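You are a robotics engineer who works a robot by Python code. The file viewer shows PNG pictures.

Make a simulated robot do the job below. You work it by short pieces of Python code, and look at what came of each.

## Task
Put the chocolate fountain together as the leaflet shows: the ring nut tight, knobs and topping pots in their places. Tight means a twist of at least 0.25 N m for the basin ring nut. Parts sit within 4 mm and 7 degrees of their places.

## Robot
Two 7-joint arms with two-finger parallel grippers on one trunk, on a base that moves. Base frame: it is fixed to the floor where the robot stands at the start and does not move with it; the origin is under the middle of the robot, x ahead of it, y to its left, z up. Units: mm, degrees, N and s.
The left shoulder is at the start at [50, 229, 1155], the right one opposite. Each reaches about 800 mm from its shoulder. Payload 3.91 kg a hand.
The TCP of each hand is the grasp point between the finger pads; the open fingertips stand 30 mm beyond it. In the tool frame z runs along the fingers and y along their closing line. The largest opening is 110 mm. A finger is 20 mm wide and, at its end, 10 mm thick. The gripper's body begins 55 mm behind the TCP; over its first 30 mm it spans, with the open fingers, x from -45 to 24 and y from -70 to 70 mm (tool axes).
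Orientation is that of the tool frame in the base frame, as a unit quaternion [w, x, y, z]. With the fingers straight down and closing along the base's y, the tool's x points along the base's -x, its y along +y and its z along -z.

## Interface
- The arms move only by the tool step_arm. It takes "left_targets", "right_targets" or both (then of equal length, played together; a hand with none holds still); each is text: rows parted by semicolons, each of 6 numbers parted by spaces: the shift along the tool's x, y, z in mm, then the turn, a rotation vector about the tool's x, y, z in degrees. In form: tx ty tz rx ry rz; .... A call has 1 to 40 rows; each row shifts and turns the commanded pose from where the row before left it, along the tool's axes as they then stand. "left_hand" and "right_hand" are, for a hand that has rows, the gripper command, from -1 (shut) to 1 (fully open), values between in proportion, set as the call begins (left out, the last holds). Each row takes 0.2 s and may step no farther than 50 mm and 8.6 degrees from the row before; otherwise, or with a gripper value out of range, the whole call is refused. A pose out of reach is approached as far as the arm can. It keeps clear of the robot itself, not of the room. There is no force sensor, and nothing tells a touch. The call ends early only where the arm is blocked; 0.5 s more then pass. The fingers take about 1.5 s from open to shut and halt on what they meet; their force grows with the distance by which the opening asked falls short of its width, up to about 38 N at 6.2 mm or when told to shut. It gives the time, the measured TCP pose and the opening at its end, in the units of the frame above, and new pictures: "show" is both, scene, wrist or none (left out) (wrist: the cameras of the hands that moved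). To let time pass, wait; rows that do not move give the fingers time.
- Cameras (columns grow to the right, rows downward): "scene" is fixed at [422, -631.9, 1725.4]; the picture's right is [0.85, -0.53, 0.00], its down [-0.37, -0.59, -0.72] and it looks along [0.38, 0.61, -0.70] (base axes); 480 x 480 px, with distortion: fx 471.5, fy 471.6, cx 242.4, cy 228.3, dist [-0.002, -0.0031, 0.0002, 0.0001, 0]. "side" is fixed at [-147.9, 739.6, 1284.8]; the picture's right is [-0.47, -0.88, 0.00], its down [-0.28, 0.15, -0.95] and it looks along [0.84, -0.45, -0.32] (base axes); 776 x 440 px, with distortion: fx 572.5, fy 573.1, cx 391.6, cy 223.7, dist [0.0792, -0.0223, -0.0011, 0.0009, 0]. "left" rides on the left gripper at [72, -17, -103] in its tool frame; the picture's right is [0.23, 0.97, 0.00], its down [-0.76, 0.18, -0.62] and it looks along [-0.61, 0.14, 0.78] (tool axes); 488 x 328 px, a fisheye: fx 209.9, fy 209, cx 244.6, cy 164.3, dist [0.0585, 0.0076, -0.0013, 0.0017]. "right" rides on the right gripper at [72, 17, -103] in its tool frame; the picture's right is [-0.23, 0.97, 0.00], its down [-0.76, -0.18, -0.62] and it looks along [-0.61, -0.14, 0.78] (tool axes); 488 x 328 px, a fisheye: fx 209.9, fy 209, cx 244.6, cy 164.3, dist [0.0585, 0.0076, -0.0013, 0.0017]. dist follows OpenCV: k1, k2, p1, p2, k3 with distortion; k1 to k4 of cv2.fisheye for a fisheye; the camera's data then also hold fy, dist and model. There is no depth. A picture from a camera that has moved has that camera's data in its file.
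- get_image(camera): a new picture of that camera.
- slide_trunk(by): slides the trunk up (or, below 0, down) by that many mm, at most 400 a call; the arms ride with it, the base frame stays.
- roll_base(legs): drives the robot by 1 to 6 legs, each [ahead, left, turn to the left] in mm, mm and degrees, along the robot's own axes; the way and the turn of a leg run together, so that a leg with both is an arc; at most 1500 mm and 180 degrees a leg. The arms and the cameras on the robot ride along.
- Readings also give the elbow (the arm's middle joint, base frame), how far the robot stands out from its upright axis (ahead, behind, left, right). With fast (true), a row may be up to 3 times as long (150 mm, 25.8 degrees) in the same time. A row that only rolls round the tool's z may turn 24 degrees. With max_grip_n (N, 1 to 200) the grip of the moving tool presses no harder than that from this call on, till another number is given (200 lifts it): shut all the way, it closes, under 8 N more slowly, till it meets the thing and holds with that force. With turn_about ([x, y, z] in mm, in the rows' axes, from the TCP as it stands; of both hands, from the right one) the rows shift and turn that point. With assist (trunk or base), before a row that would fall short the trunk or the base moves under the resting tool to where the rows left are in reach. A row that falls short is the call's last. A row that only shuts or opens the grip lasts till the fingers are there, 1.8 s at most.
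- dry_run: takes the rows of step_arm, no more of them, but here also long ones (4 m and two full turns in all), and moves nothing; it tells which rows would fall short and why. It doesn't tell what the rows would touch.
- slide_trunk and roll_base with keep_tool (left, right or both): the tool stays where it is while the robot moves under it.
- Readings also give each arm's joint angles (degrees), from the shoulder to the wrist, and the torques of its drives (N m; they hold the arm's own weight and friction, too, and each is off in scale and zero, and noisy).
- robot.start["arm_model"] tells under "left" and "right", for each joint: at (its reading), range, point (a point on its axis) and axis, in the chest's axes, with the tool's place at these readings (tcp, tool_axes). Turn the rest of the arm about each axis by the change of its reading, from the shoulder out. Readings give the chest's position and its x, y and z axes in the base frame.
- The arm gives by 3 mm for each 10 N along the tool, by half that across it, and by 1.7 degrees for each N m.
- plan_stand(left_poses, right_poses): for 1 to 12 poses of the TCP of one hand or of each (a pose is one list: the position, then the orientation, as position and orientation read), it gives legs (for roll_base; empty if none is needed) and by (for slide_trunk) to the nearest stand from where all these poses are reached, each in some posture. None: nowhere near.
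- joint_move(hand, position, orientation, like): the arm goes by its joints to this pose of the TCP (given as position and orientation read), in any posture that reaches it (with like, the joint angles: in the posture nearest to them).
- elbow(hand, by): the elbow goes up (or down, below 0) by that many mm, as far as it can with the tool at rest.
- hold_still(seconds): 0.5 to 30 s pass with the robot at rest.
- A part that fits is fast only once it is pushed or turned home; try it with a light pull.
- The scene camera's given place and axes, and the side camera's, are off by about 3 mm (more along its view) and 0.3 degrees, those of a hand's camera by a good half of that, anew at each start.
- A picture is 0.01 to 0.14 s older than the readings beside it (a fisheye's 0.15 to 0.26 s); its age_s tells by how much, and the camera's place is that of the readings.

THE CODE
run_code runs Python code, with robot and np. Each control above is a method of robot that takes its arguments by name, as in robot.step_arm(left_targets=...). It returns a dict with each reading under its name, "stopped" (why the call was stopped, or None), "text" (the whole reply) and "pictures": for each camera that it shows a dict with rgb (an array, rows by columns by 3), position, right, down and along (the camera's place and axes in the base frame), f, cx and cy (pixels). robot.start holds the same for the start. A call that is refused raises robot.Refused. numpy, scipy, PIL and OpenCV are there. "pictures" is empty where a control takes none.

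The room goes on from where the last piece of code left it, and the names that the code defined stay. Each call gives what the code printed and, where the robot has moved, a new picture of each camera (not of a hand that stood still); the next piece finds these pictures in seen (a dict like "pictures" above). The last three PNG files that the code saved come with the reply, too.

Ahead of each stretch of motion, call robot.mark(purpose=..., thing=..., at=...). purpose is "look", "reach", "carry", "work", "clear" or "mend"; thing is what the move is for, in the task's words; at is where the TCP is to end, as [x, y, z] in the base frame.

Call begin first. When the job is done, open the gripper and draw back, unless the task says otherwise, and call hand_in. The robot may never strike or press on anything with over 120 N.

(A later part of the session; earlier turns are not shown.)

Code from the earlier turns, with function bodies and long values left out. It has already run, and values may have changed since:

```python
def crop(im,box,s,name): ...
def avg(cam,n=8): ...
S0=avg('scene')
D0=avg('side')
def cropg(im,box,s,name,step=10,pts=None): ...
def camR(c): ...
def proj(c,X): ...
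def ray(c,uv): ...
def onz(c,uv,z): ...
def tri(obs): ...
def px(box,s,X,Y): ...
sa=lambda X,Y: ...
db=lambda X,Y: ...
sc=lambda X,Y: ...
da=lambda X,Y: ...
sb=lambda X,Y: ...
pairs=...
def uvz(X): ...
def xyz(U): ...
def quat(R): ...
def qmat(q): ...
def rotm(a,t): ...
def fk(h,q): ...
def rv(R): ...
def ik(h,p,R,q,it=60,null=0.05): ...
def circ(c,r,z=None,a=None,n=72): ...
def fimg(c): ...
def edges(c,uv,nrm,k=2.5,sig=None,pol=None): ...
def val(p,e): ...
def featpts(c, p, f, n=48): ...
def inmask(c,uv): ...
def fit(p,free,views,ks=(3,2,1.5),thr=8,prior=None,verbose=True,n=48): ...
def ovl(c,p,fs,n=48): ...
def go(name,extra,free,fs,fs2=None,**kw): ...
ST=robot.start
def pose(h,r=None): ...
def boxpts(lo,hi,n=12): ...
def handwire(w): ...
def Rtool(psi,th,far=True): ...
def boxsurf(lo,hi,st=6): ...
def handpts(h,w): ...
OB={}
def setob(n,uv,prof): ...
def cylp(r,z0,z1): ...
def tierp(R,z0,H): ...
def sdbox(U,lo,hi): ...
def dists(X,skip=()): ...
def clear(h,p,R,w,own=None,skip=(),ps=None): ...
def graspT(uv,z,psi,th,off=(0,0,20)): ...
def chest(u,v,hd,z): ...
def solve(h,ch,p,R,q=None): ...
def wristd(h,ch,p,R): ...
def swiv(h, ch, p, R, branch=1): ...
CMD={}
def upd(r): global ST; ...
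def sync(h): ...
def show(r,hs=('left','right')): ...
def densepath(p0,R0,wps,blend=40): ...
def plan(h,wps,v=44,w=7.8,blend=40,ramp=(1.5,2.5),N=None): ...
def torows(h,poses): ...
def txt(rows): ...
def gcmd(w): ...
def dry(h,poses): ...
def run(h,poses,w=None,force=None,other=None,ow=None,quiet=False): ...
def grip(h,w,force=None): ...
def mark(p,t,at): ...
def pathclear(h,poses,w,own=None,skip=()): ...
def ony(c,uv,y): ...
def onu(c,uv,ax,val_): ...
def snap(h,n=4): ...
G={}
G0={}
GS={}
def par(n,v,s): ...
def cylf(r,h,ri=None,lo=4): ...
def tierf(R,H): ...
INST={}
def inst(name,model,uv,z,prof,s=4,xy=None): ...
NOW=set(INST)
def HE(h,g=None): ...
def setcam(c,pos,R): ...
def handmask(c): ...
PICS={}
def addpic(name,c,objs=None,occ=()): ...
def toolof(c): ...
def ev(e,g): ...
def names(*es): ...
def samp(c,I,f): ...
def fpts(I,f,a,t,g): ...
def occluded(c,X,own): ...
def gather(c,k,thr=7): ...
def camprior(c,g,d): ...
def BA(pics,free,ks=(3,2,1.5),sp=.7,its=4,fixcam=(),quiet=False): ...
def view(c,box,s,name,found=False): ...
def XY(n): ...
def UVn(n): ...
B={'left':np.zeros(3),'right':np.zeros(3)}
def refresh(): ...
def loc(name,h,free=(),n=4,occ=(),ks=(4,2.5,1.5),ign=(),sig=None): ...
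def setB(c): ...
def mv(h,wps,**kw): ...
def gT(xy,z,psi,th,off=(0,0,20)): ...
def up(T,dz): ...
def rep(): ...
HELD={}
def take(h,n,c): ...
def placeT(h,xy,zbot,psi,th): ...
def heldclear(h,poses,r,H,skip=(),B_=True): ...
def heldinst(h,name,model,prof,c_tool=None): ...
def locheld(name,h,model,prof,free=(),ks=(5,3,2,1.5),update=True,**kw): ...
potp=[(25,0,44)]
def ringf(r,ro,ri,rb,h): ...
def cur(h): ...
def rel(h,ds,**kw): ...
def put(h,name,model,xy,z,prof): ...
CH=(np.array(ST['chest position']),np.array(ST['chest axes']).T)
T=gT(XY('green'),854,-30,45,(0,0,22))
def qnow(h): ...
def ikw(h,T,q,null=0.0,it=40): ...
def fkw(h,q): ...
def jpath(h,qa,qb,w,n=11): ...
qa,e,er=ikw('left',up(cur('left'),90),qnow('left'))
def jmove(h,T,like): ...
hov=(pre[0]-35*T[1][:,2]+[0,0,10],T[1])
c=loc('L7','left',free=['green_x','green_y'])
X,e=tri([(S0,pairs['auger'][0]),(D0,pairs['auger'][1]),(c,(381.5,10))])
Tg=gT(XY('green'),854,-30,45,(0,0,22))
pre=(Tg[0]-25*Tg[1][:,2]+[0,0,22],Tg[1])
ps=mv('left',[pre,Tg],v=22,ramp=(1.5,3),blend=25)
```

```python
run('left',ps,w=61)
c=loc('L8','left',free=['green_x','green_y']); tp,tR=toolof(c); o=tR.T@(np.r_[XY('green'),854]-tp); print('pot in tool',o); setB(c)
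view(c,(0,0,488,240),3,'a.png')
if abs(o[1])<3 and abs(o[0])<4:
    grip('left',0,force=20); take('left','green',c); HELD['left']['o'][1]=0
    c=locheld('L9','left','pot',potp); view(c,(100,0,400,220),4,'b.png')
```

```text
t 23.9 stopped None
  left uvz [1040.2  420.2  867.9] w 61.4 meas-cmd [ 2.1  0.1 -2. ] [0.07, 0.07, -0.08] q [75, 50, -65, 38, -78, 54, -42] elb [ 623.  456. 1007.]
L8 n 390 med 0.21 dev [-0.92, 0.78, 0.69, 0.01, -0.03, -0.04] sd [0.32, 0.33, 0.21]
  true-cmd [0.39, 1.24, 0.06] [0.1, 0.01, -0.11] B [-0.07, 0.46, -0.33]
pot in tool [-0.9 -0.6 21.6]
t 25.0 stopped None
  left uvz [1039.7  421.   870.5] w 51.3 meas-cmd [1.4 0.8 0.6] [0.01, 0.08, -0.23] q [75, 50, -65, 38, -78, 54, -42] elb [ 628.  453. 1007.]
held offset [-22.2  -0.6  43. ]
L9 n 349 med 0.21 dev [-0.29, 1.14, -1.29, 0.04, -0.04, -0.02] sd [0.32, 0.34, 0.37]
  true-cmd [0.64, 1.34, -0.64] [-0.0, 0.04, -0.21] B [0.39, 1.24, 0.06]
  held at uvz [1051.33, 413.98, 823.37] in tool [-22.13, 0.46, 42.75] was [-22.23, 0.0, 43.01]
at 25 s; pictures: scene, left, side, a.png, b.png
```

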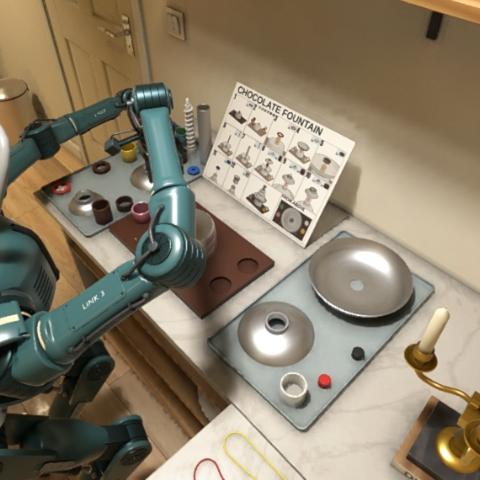

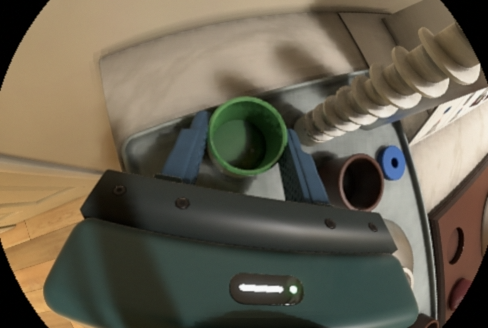

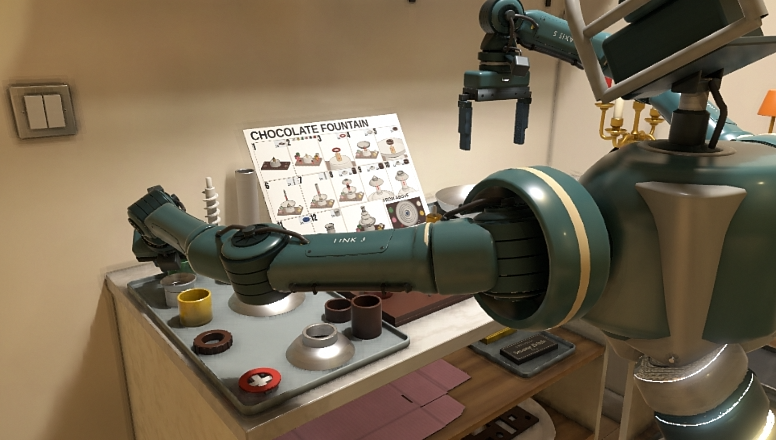

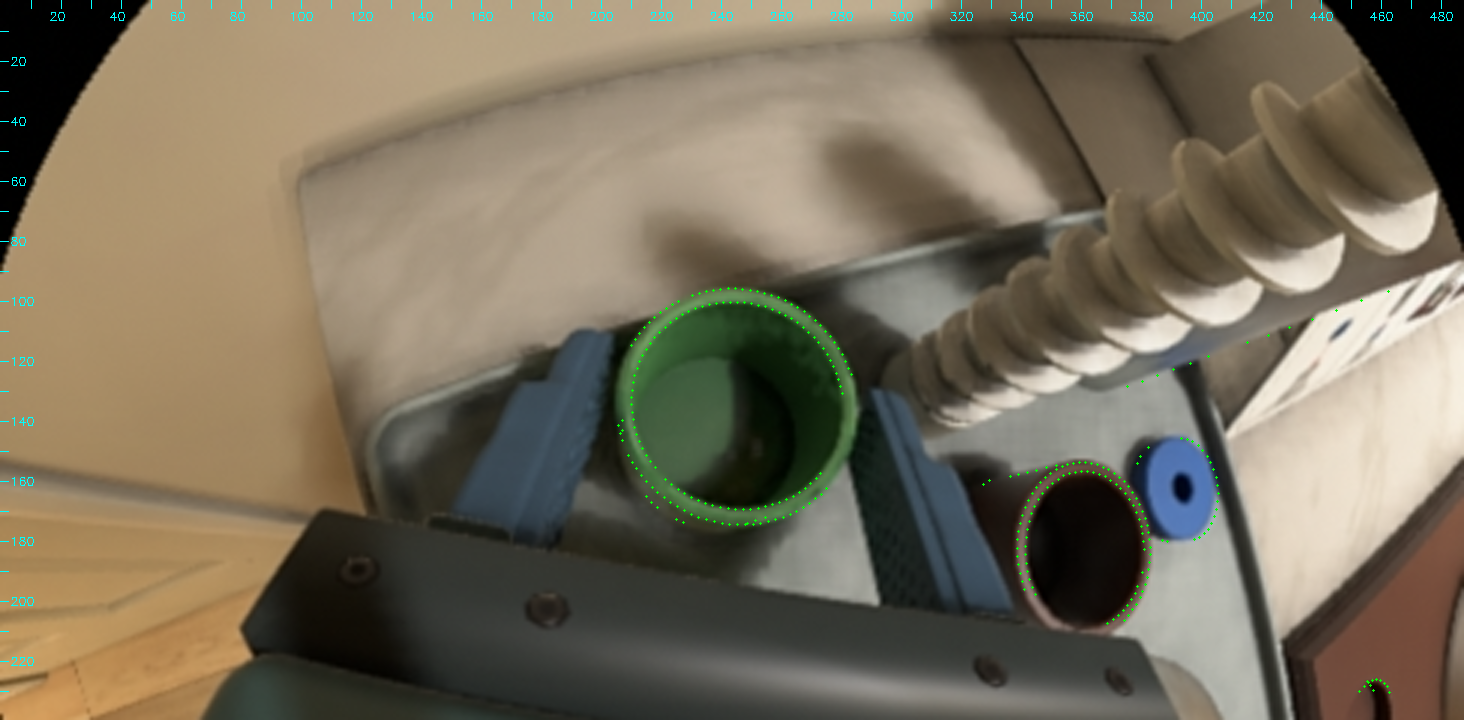

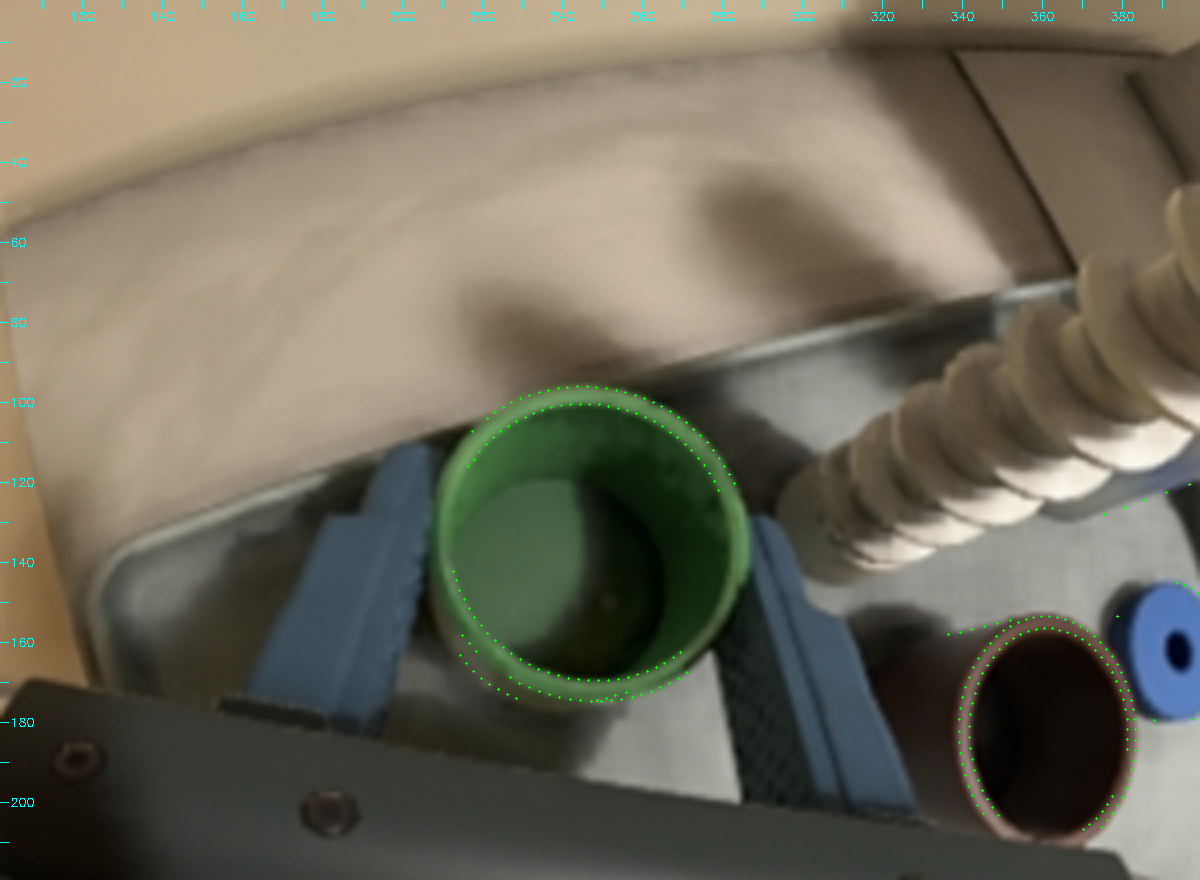

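```python
setB(c)
T=placeT('left',XY('hG'),G['ZB']+10,-35,45)
c0=cur('left')
ps=mv('left',[(c0[0]+xyz([-8,4,72]),c0[1]),(c0[0]+xyz([-110,5,85]),c0[1]),up(T,50),T],v=42,blend=[25,60,35])
pc=pathclear('left',ps,52);hc=min(heldclear('left',ps[1:-1],25.5,44));dr=dry('left',ps)
print(len(ps),pc,hc,dr)
if pc[0]>8 and hc[0]>8 and dr.startswith('every'):
    mark('carry','green topping pot',T[0]-[0,0,20])
    run('left',ps)
    c=locheld('L10','left','pot',potp); print('hole-held',XY('hG')-c['heldX'][:2]); view(c,(0,0,488,240),3,'a.png')
```

```text
13 (13.7, 'fin-auger', 0) (16.9, 'board', 10) every row is in reach
t 28.1 stopped None
  left uvz [816.  186.2 896.4] w 51.2 meas-cmd [ 0.  -0.6  1.3] [-0.04, 0.06, -0.31] q [70, 68, -72, 122, -122, 54, 36] elb [ 556.  523. 1018.]
L10 n 571 med 0.16 dev [-0.25, -0.08, -1.45, -0.01, 0.04, 0.12] sd [0.19, 0.22, 0.11]
  true-cmd [0.3, 0.17, -0.23] [-0.03, 0.1, -0.14] B [0.64, 1.34, -0.64]
  held at uvz [828.06, 178.24, 849.15] in tool [-22.02, 0.32, 42.62] was [-22.13, 0.46, 42.75]
hole-held [0.4 1.1]
at 28 s; pictures: scene, left, side, a.png
```

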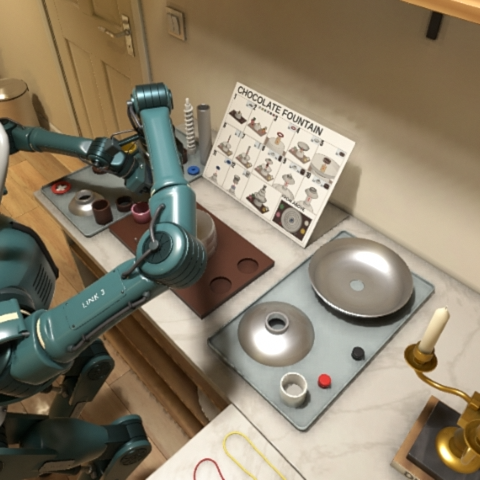

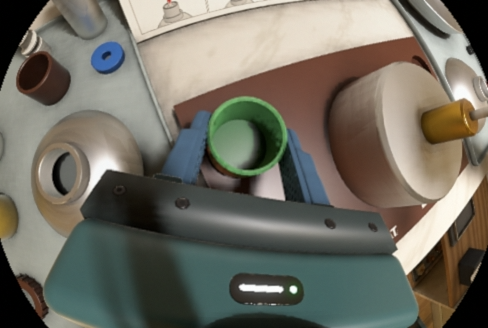

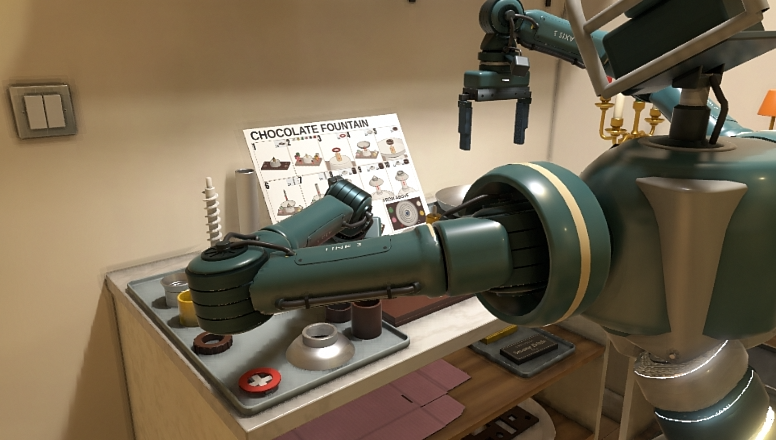

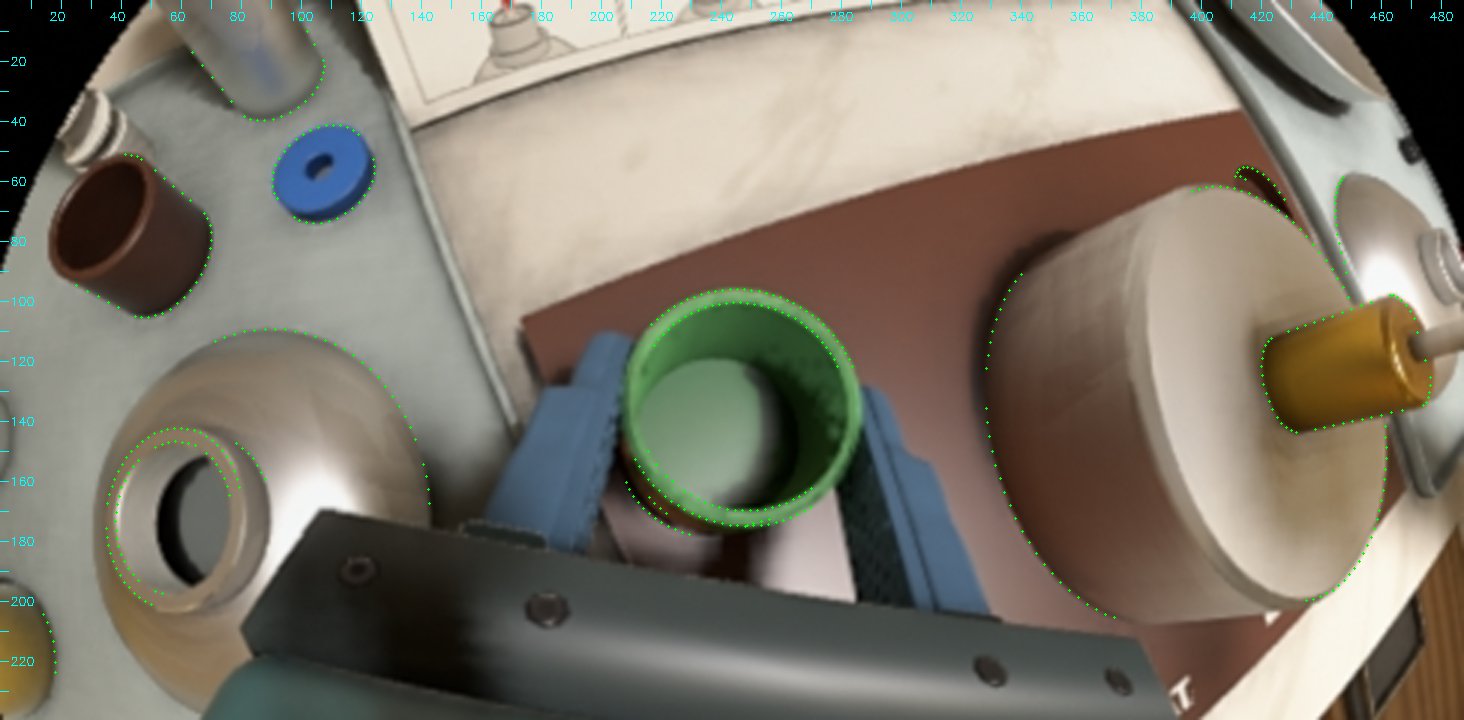

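```python
def setdown(h,c,xy,zbot,v=7):
    d=np.array(xy)-c['heldX'][:2]; dz=zbot-c['heldX'][2]
    ps=rel(h,[[*d,max(dz,-4)],[*d,dz]],v=v,blend=3,ramp=(1,1.5)); print('down',d.round(2),round(dz,1),pathclear(h,ps,ST[h+'_grip_width']+10)); return run(h,ps)
setdown('left',c,XY('hG'),G['ZB']-9.8)
c=locheld('L11','left','pot',potp,update=False); print('hole-held',XY('hG')-c['heldX'][:2])
ok=abs(c['heldX'][2]-(G['ZB']-9.8))<1.8
if ok:
    setB(c)
    mark('clear','green topping pot',cur('left')[0]+[0,0,70])
    grip('left',63); put('left','greenP','pot',XY('hG'),'ZB-dh',potp); NOW.discard('hG')
    Ty=gT(XY('yellow'),852,-10,25)
    c0=cur('left')
    ps=mv('left',[(c0[0]-25*c0[1][:,2]+[0,0,55],c0[1]),up(Ty,100),up(Ty,45)],blend=[30,40])
    pc=pathclear('left',ps[1:],63,own='greenP');dr=dry('left',ps);print(len(ps),pc,dr,clear('left',*Ty,63,own='yellow'))
    if pc[0]>8 and dr.startswith('every'):
        mark('reach','yellow topping pot',Ty[0]); run('left',ps)
        c=loc('L12','left',free=['yellow_x','yellow_y']); view(c,(0,0,488,240),3,'a.png')
```

```text
down [0.4 1.1] -20.4 (16.0, 'fin-pinkP', 4)
t 29.3 stopped None
  left uvz [817.8 188.  875.4] w 51.2 meas-cmd [1.  0.4 0.7] [0.01, -0.22, -0.27] q [67, 68, -73, 121, -125, 51, 37] elb [ 553.  525. 1010.]
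L11 n 521 med 0.21 dev [-0.53, 0.59, 1.57, -0.08, 0.08, 0.14] sd [0.18, 0.23, 0.11]
  true-cmd [0.5, 0.79, 3.19] [-0.1, -0.11, -0.14] B [0.64, 1.34, -0.64]
  held at uvz [829.65, 181.06, 827.83] in tool [-25.4, -1.08, 45.5] was [-22.02, 0.32, 42.62]
hole-held [-0.6 -2. ]
t 29.8 stopped None
  left uvz [816.  188.8 873.7] w 63.3 meas-cmd [-0.9  0.8 -1. ] [-0.11, -0.25, 0.32] q [67, 68, -73, 121, -125, 52, 38] elb [ 550.  525. 1013.]
11 (13.1, 'fin-yellow', 9) every row is in reach (22.629455461436546, 'fin-tierM')
t 32.4 stopped None
  left uvz [866.6 457.9 911. ] w 63.3 meas-cmd [ 0.7  0.3 -0.9] [0.11, 0.04, -0.22] q [72, 81, -65, 91, -98, 72, 11] elb [ 501.  559. 1048.]
L12 n 675 med 0.36 dev [-0.85, 0.55, 0.59, -0.04, 0.2, 0.11] sd [0.3, 0.23, 0.24]
  true-cmd [0.04, 1.5, -0.35] [0.12, 0.28, -0.05] B [0.5, 0.79, 3.19]
at 32 s; pictures: scene, left, side, a.png
```

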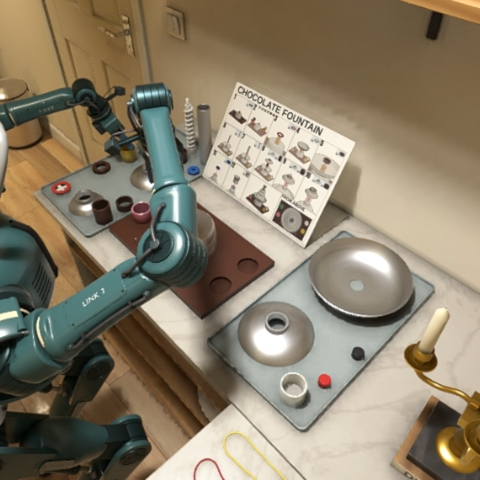

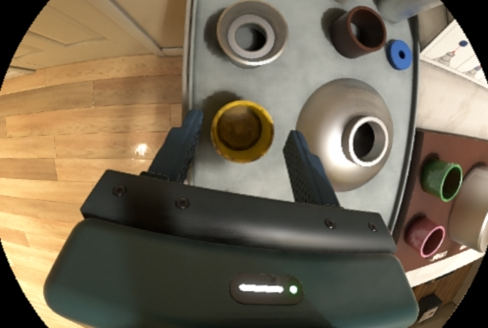

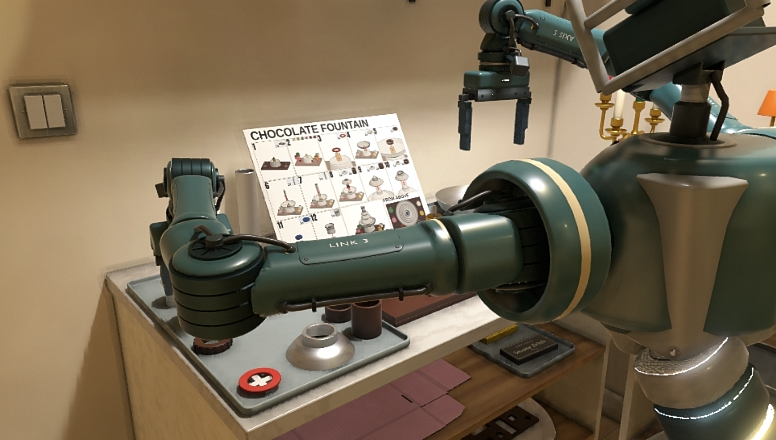

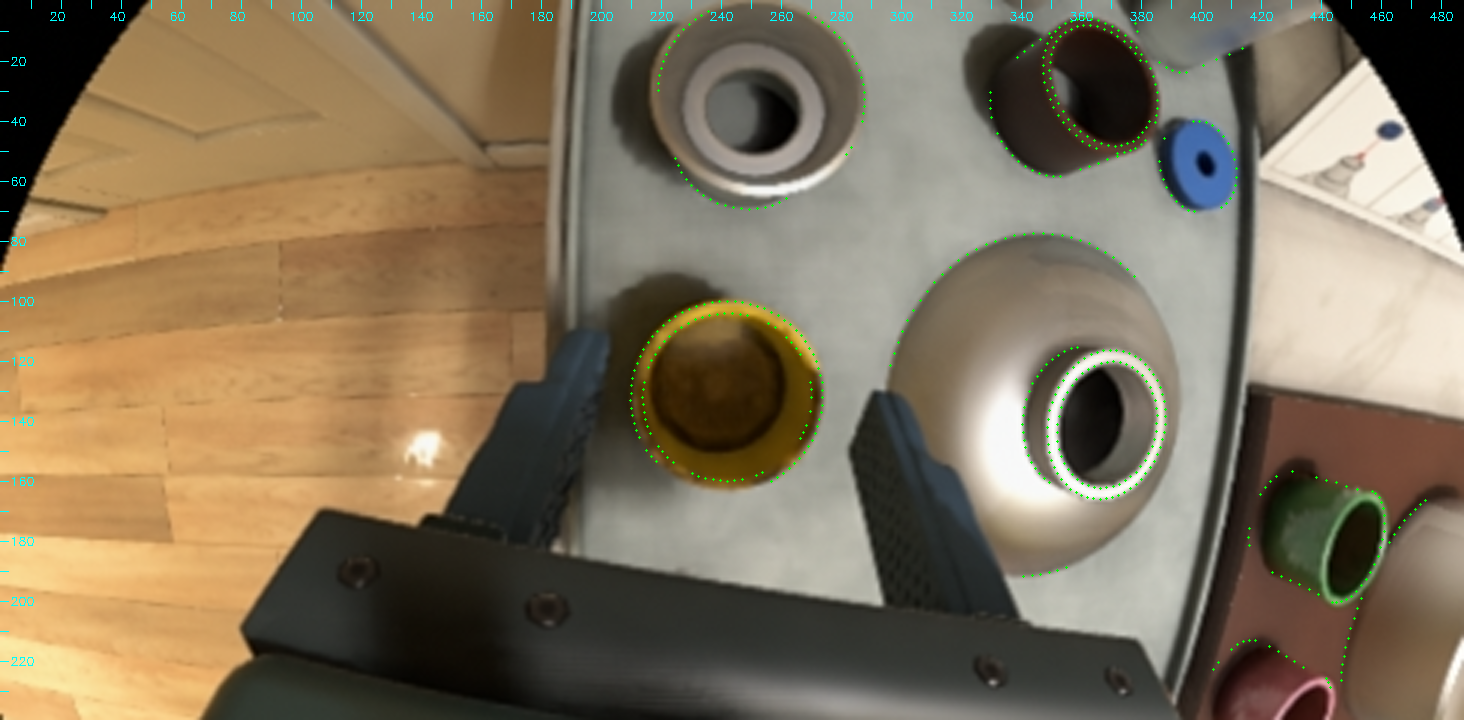

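```python
view(PICS['L11'],(100,20,400,220),4,'a.png')
cropg(PICS['L10']['rgb'],(100,20,400,220),4,'b.png')
c=PICS['L12']
cropg(c['rgb'],(390,140,488,270),8,'c.png',pts=[proj(c,circ(np.r_[XY(k),z],r,n=40)) for k in('hG','hP') for z,r in ((G['ZB'],G['rh']),(G['ZB']-9.8+G['hp'],G['rpo']))])
def locheld(name,h,model,prof,free=(),ks=(2.5,1.5,1.5),update=True,sig3=(1.5,1.5,.6),**kw):
    p=cur(h)[0]+cur(h)[1]@HELD[h]['o']
    c=loc(name,h,free=free,occ=[(p[0],p[1],r+2,p[2]+a,p[2]+b+2) for r,a,b in prof],**kw); c['occ']=[]
    tp,tR=toolof(c); p=tp+tR@HELD[h]['o']; hn='H'+name
    for a,v,s in zip(('_x','_y','_z'),p,sig3): par(hn+a,v,s)
    INST[hn]=dict(m=model,x=hn+'_x',y=hn+'_y',z=hn+'_z',prof=prof); c['objs'].add(hn)
    BA([name],[hn+'_x',hn+'_y',hn+'_z'],ks=ks,fixcam=[name],quiet=True)
    X=np.array([G[hn+a] for a in('_x','_y','_z')]); o=tR.T@(X-tp)
    print('  held at uvz',uvz(X).round(2).tolist(),'in tool',o.round(2).tolist(),'was',HELD[h]['o'].round(2).tolist())
    c['heldX']=X;c['heldo']=o
    if update: HELD[h]['o']=o
    return c
```

```text
at 32 s; pictures: a.png, b.png, c.png
```

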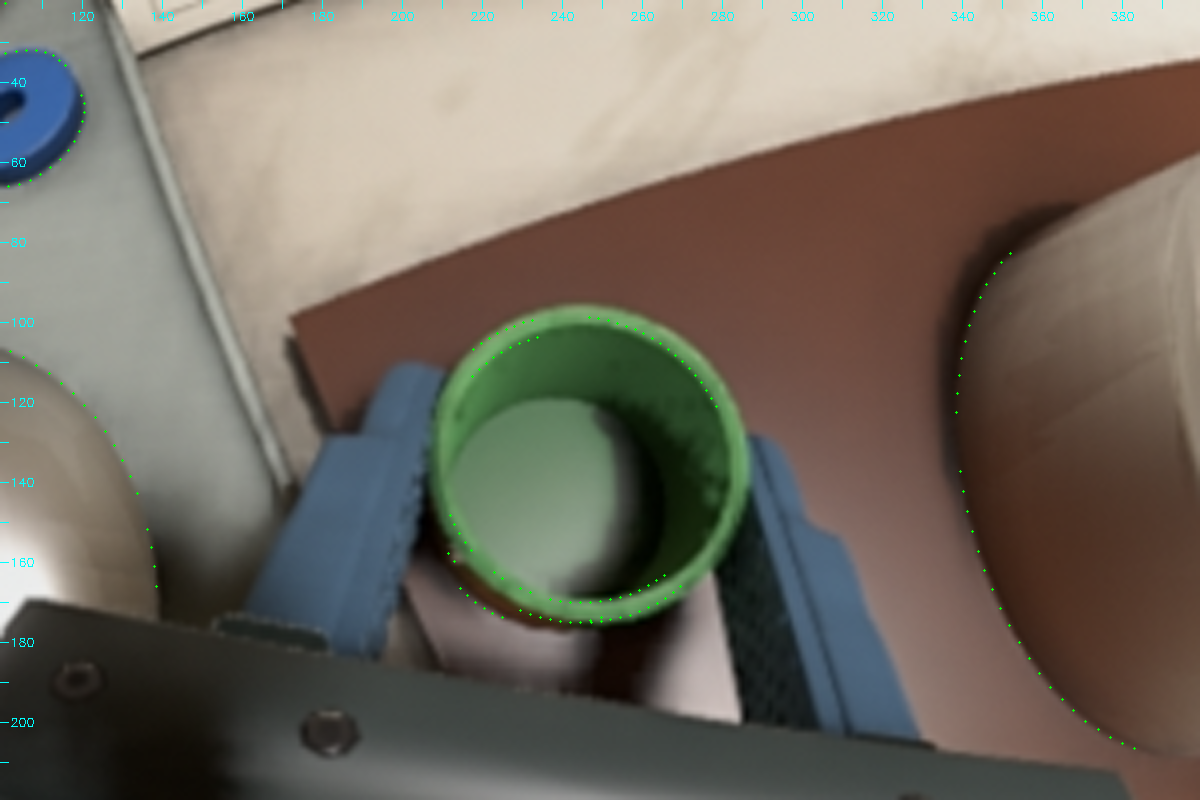

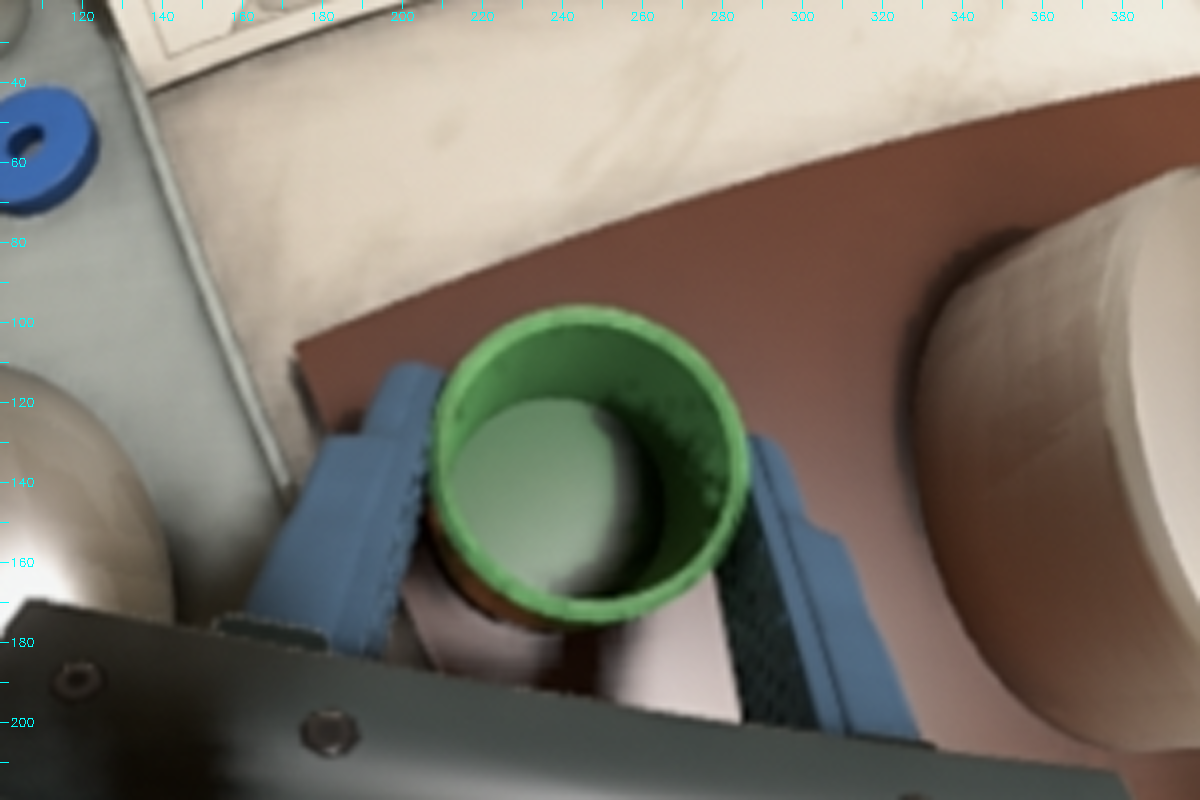

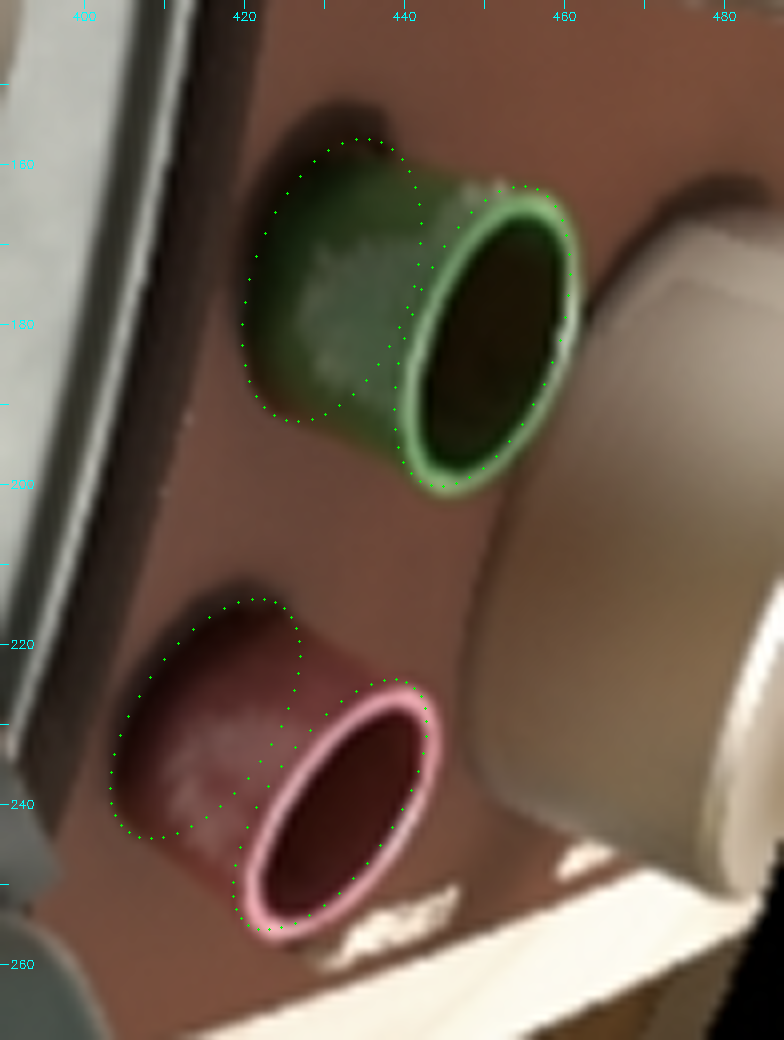

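```python
r=robot.get_image(camera='left'); print(r.keys(),r['pictures']['left']['age_s'],r['text'])
c2=loc('L12b','left',free=['yellow_x','yellow_y'])
print(c2['position']-c['position'], np.abs(c2['f32']-c['f32']).mean(), c2['nom'][0]-c['nom'][0])
sd=BA(list(PICS),list(G),ks=(2,1.5),quiet=False); rep()
```

```text
dict_keys(['stopped', 'text', 'taken', 'pictures']) 0.184 taken
L12b n 705 med 0.29 dev [-0.86, 0.66, 0.95, 0.0, 0.22, 0.11] sd [0.3, 0.23, 0.21]
  true-cmd [0.03, 1.6, 0.01] [0.16, 0.3, -0.05] B [0.5, 0.79, 3.19]
[0.  0.  0.4] 2.6714272 [0. 0. 0.]
S0 n 823 med 0.16 dev [-3.1, -0.88, 0.15, 0.04, -0.03, -0.22] sd [1.54, 1.26, 1.67]
D0 n 1021 med 0.20 dev [2.92, 3.4, -0.75, -0.13, 0.1, -0.12] sd [0.91, 0.92, 0.97]
L2 n 730 med 0.15 dev [-0.56, 0.05, -0.44, 0.01, 0.03, -0.04] sd [0.43, 0.43, 0.41]
R2 n 606 med 0.17 dev [-0.08, 0.12, -0.27, -0.02, -0.04, -0.08] sd [0.66, 0.61, 0.56]
L1 n 247 med 0.20 dev [0.81, -2.33, 0.13, -0.23, -0.14, -0.15] sd [0.63, 0.64, 0.67]
L0 n 168 med 0.19 dev [-0.02, 0.54, 0.14, 0.07, 0.0, 0.07] sd [0.7, 0.66, 0.73]
R0 n 345 med 0.18 dev [-0.05, 0.06, -0.07, 0.0, -0.03, 0.05] sd [0.91, 0.94, 0.85]
L3 n 1040 med 0.22 dev [0.25, 0.04, 0.3, -0.06, -0.1, -0.05] sd [0.34, 0.32, 0.35]
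L4 n 1024 med 0.20 dev [0.42, 0.31, -0.81, 0.02, -0.07, -0.01] sd [0.35, 0.32, 0.35]
L5 n 500 med 0.17 dev [-0.68, 0.46, 0.26, -0.01, 0.02, 0.01] sd [0.4, 0.37, 0.35]
L6 n 399 med 0.23 dev [0.35, -1.01, -0.63, 0.08, 0.05, -0.01] sd [0.4, 0.37, 0.36]
L7 n 374 med 0.21 dev [-0.95, 0.0, -0.74, -0.05, 0.08, -0.0] sd [0.51, 0.41, 0.55]
L8 n 371 med 0.15 dev [-0.25, -0.5, 0.35, -0.03, 0.02, -0.04] sd [0.49, 0.41, 0.43]
L9 n 332 med 0.16 dev [0.36, 0.39, -0.92, 0.05, -0.01, 0.06] sd [0.5, 0.44, 0.49]
L10 n 571 med 0.13 dev [-0.12, -0.2, -1.44, -0.0, -0.01, 0.01] sd [0.37, 0.37, 0.36]
L11 n 518 med 0.21 dev [-0.34, 0.46, 1.54, -0.07, 0.05, 0.04] sd [0.36, 0.37, 0.36]
L12 n 704 med 0.18 dev [-0.22, 0.55, 0.88, -0.0, 0.07, 0.03] sd [0.44, 0.35, 0.44]
L12b n 705 med 0.18 dev [-0.22, 0.56, 0.88, 0.0, 0.07, 0.03] sd [0.44, 0.35, 0.44]
{'ZT': 823.4, 'ZB': 838.2, 'rp': 25.5, 'rpi': 22.9, 'hp': 44.3, 'rs': 24.1, 'rsi': 20.9, 'rc': 25.5, 'rci': 21.2, 'hc': 14.3, 'rh': 26.7, 'rk': 12.2, 'hk': 15.6, 'rt': 20.0, 'ht': 195.1, 'rpost': 15.7, 'zpost': 944.0, 'zhou': 903.5, 'Rhou': 66.6, 'Rhou2': 77.8, 'rn': 27.5, 'rni': 16.0, 'hn': 12.0, 'rb': 18.9, 'hb': 8.1, 'rg': 27.8, 'rgi': 16.4, 'hg': 9.9, 'Rbas': 122.4, 'hbas': 43.5, 'rbh': 15.9, 'RL': 86.0, 'RM': 68.0, 'RS': 52.0, 'HL': 42.7, 'HM': 38.8, 'HS': 35.0, 'hL': 55.0, 'hM': 36.7, 'hS': 22.1, 'rcr': 24.3, 'Rcr': 28.2, 'hcr': 43.7, 'rpin': 2.5, 'zpin': 849.4, 'rsh': 4.0, 'zsh': 965.0, 'rpo': 26.1, 'rpb': 25.4, 'rso': 23.7, 'rsb': 24.4, 'rco': 25.3, 'rcb': 25.9, 'dh': 9.5}
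{'heleft0': 1.81, 'heleft3': 0.0, 'heleft1': -0.25, 'heleft4': 0.17, 'heleft2': -1.84, 'heleft5': 0.02, 'heright0': 0.9, 'heright3': 0.02, 'heright1': 1.17, 'heright4': -0.19, 'heright2': 2.28, 'heright5': 0.06}
{'auger': [1043.5, 347.3], 'basin': [986.2, -364.4], 'black': [831.7, -481.6], 'blue': [982.5, 262.0], 'crown': [961.7, 450.1], 'gasket': [639.3, 463.3], 'greenP': [829.0, 181.5], 'hW': [828.0, -144.9], 'hY': [737.8, -144.8], 'hous': [768.5, 17.2], 'nut': [780.4, 469.2], 'pinH': [672.9, 115.9], 'pinM': [671.9, -80.4], 'pinkP': [738.5, 178.5], 'post': [768.5, 17.2], 'red': [730.2, -473.4], 'shaft': [768.5, 17.2], 'spL': [663.9, 263.1], 'spM': [987.9, 336.5], 'spS': [735.4, 267.1], 'tierL': [747.0, -321.3], 'tierM': [873.1, 329.6], 'tierS': [660.5, 353.2], 'tube': [1044.3, 271.9], 'white': [663.3, -446.0], 'yellow': [877.1, 457.1]}
at 32 s; pictures: none, as the robot has not moved
```

```python
refresh(); setB(PICS['L12']); B['left'][2]=-.5
def settle(ps,n=1): return ps+[ps[-1]]*n
Tw=gT(XY('white'),852,0,15)
ps=mv('right',[up(Tw,130),up(Tw,50)],blend=60,w=8.3)
pc=pathclear('right',ps,110,own='white');dr=dry('right',ps);print(len(ps),pc,dr,clear('right',*Tw,63,own='white'))
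q=qnow('right')
for p,R in ps[::3]:
    q,e,er=ikw('right',(p,R),q,null=.01); print(np.degrees(q).round(),round(e,1),clear('right',p,R,64,ps=fkw('right',q)[2]))
```

```text
25 (60.5, 'fin-tierL', 24) every row is in reach (28.937983226141593, 'fin-tierL')
[ 123.   16.  -88.   82.  -59.  104. -107.] 0.0 (135.32034303614043, 'fin-post')
[125.  27. -94.  90. -58.  99. -88.] 0.0 (147.08793579585384, 'fin-post')
[126.  38. -98.  96. -59.  95. -70.] 0.0 (175.51731939208335, 'fin-post')
[ 126.   48. -100.  100.  -63.   93.  -53.] 0.0 (187.86938937275025, 'fin-tierL')
[ 124.   57. -101.  102.  -68.   93.  -36.] 0.0 (156.90200122307394, 'fin-tierL')
[ 122.   64. -100.  101.  -73.   93.  -20.] 0.0 (144.39065968435784, 'fin-tierL')
[119.  70. -99.  99. -79.  92.  -4.] 0.0 (117.41468963244154, 'fin-white')
[115.  74. -97.  97. -84.  91.  13.] 0.0 (94.07984175160084, 'fin-white')
[104.  77. -97.  99. -89.  81.  11.] 0.0 (22.330726996167897, 'fin-white')
at 32 s; pictures: scene, side
```

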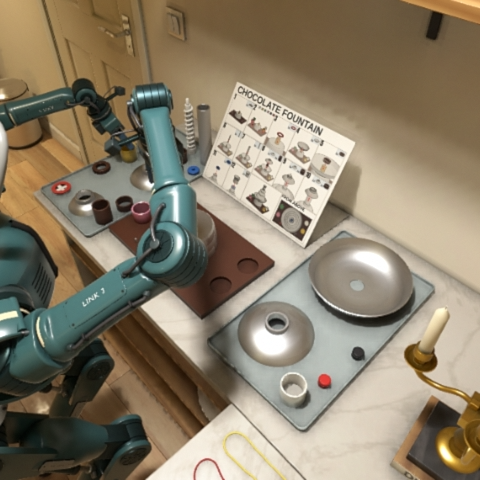

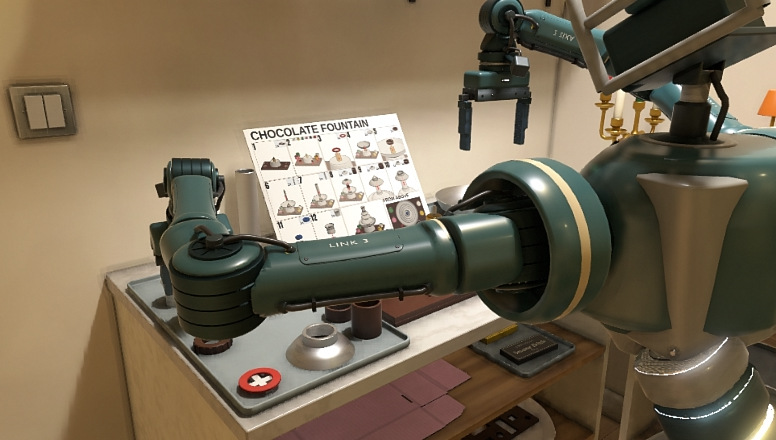

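```python
mark('reach','white topping pot',Tw[0])
run('right',settle(ps),w=64)
c=loc('R3','right',free=['white_x','white_y','red_x','red_y']); view(c,(0,0,488,240),3,'a.png')
```

```text
t 37.8 stopped None
  right uvz [ 657.9 -444.2  920.7] w 63.7 meas-cmd [-0.7  2.  -0.9] [-0.31, 0.08, -0.23] q [117, 76, -112, 100, -86, 78, 12] elb [ 311. -479. 1087.]
R3 n 503 med 0.15 dev [1.17, -1.42, 1.27, 0.06, -0.04, -0.05] sd [0.33, 0.22, 0.23]
  true-cmd [0.55, -0.09, 0.39] [-0.24, 0.02, -0.29] B [-0.15, 0.27, -0.29]
at 38 s; pictures: scene, right, side, a.png
```

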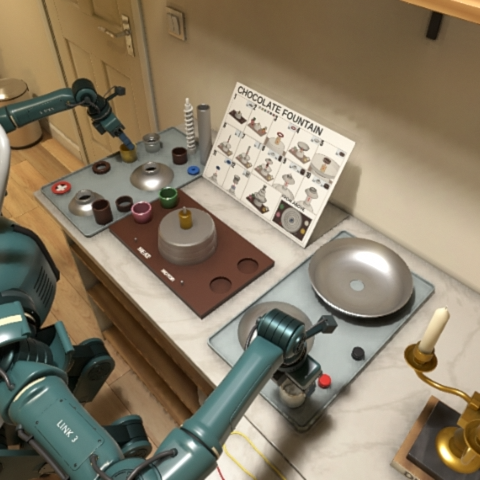

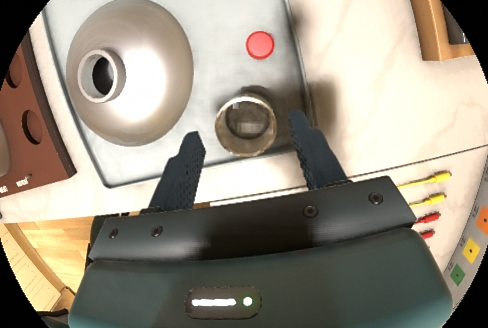

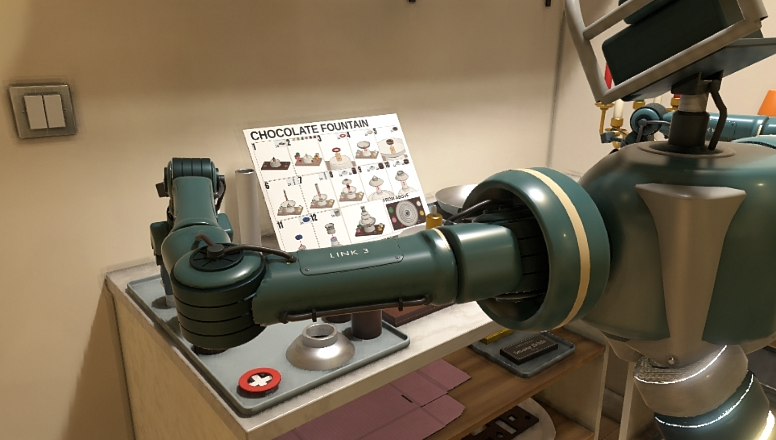

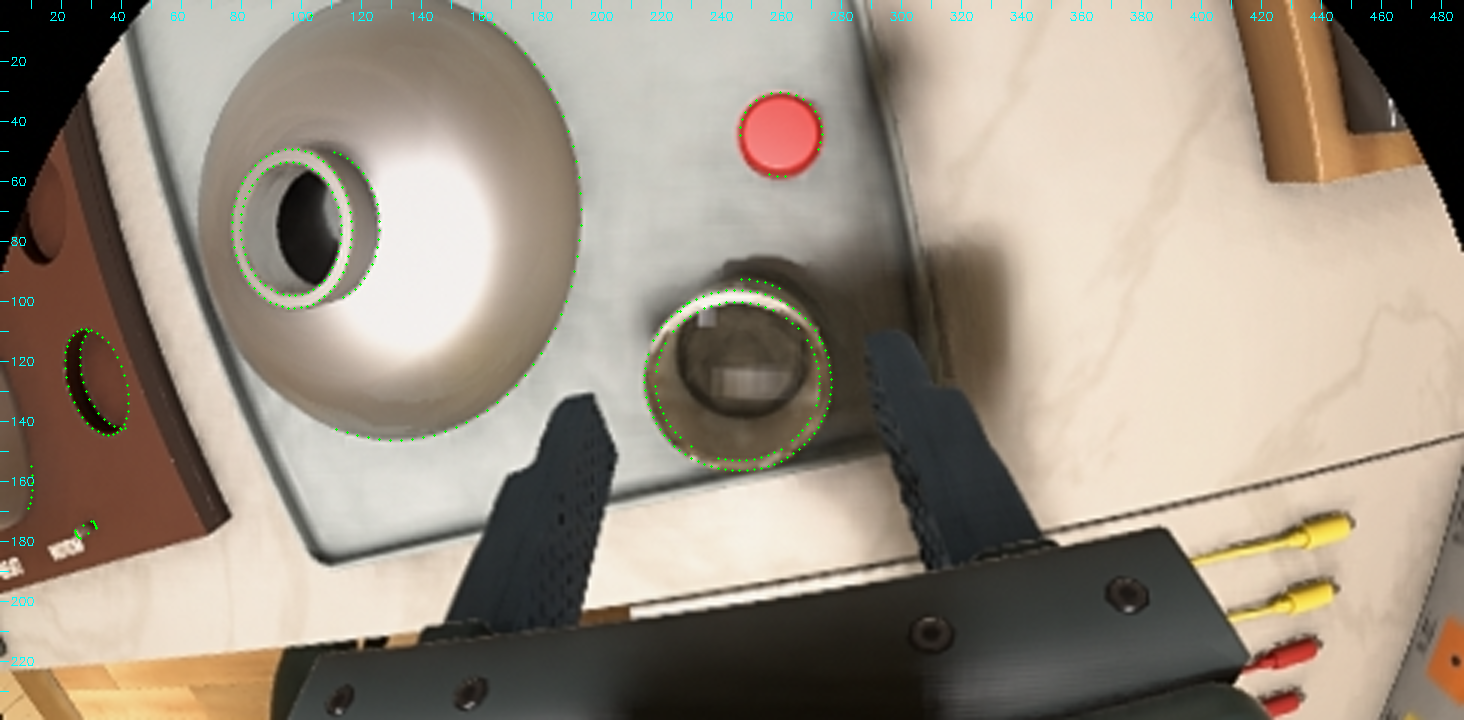

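```python
G0['heright1']=G['heright1']=0.2;GS['heright1']=.6
sd=BA(list(PICS),list(G),ks=(1.5,),quiet=True); refresh(); setB(c); print(B,{k:round(float(v),2) for k,v in G.items() if k.startswith('heright')})
Tw=gT(XY('white'),852,0,15)
run('right',mv('right',[Tw],v=20))
grip('right',0,force=20)
tp,tR=cur('right'); HELD['right']=dict(n='white',o=tR.T@(np.r_[XY('white'),G['ZT']]-tp)); NOW.discard('white');OB.pop('white')
c=locheld('R4','right','pot',potp,ks=(4,2.5,1.5),sig3=(2,2,.3)); view(c,(100,0,400,220),4,'a.png')
```

```text
{'left': array([ 0.7,  1.5, -0.5]), 'right': array([-0.3,  0.5, -0.1])} {'heright0': 1.16, 'heright3': 0.0, 'heright1': 1.23, 'heright4': -0.16, 'heright2': 1.97, 'heright5': 0.09}
t 39.1 stopped None
  right uvz [ 659.3 -445.1  870. ] w 63.7 meas-cmd [ 1.1  1.3 -1.4] [-0.2, 0.09, -0.21] q [111, 76, -114, 100, -89, 71, 12] elb [ 310. -484. 1076.]
t 40.1 stopped None
  right uvz [ 658.9 -445.1  869.9] w 52.2 meas-cmd [ 0.8  1.2 -1.5] [-0.05, -0.13, -0.31] q [111, 77, -114, 100, -89, 71, 12] elb [ 313. -484. 1077.]
R4 n 261 med 0.13 dev [-1.03, 0.17, -0.23, 0.04, 0.01, 0.06] sd [0.26, 0.22, 0.21]
  true-cmd [-0.59, 1.37, -0.96] [-0.02, -0.09, -0.23] B [-0.27, 0.47, -0.11]
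  held at uvz [662.57, -445.33, 823.41] in tool [-7.49, 0.58, 46.73] was [-7.4, 0.0, 47.61]
at 40 s; pictures: scene, right, side, a.png
```

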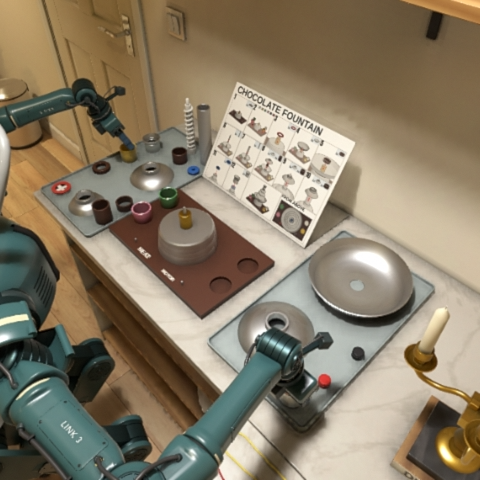

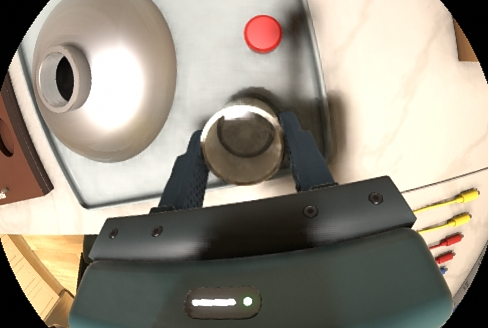

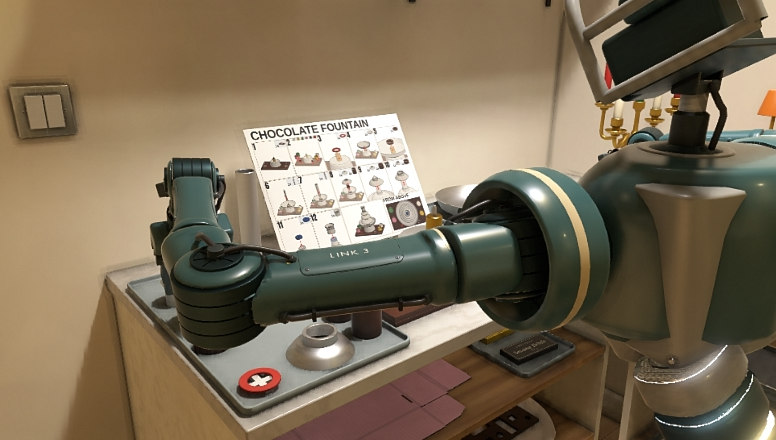

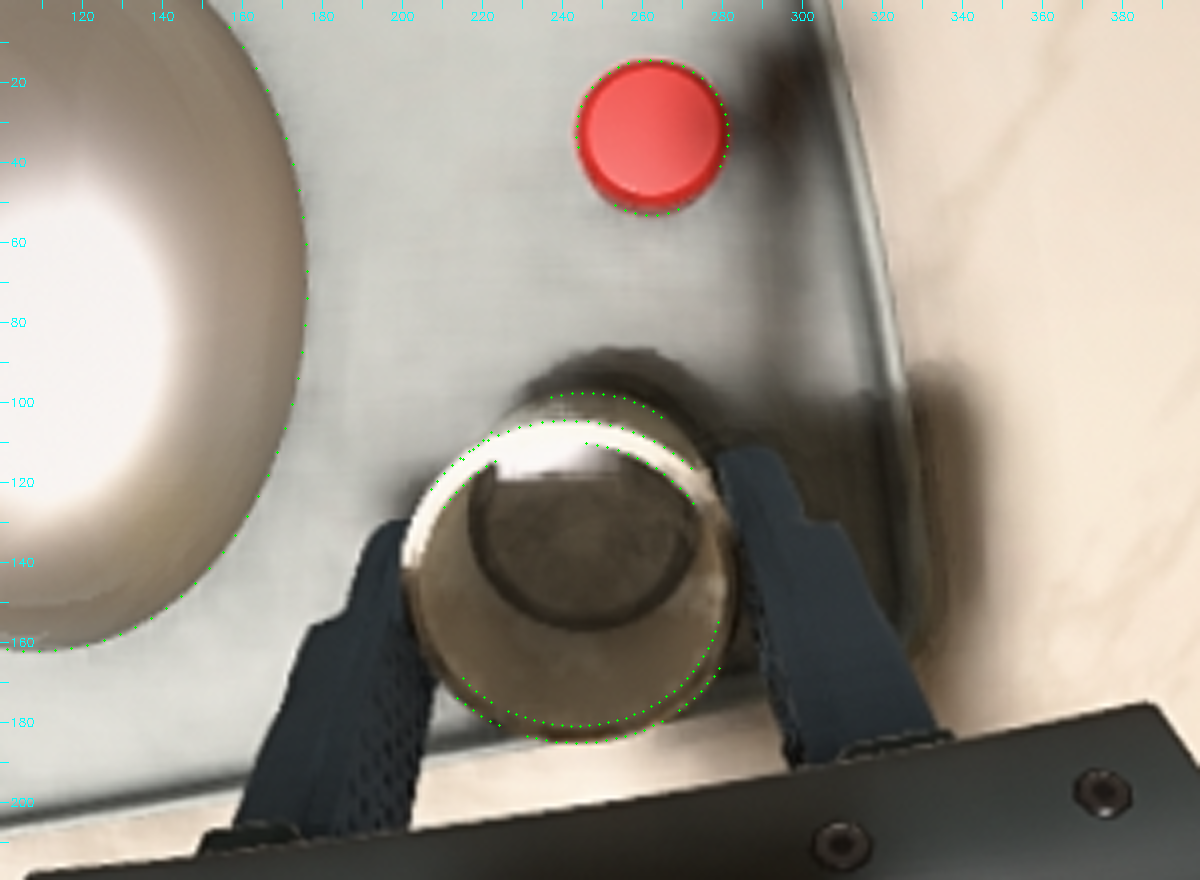

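```python
setB(c)
T=placeT('right',XY('hW'),G['ZB']+9,15,15); c0=cur('right')
ps=mv('right',[up(c0,75),up(T,55),T],v=42,blend=[30,40])
pc=pathclear('right',ps,52);hc=min(heldclear('right',ps[1:-2],26,44));dr=dry('right',ps); print(len(ps),pc,hc,dr)
if pc[0]>8 and hc[0]>8 and dr.startswith('every'):
    mark('carry','white topping pot',T[0]-[0,0,19])
    run('right',settle(ps,2))
    c=locheld('R5','right','pot',potp); print('hole-held',XY('hW')-c['heldX'][:2]); view(c,(0,0,488,240),3,'a.png')
```

```text
13 (41.3, 'fin-tierL', 0) (32.6, 'tierL', 3) every row is in reach
t 43.2 stopped None
  right uvz [ 823.8 -146.8  894.6] w 51.4 meas-cmd [ 0.7  0.1 -0.6] [-0.08, 0.12, -0.19] q [104, 25, -107, 80, -83, 68, 28] elb [ 539. -343. 1118.]
R5 n 143 med 0.18 dev [-0.78, 1.1, -0.61, 0.08, 0.08, -0.02] sd [0.28, 0.32, 0.18]
  true-cmd [0.37, 1.73, -1.36] [-0.01, 0.17, -0.3] B [-0.59, 1.37, -0.96]
  held at uvz [828.93, -144.43, 847.29] in tool [-6.93, 0.69, 46.29] was [-7.49, 0.58, 46.73]
hole-held [-1.2 -0.4]
at 43 s; pictures: scene, right, side, a.png
```

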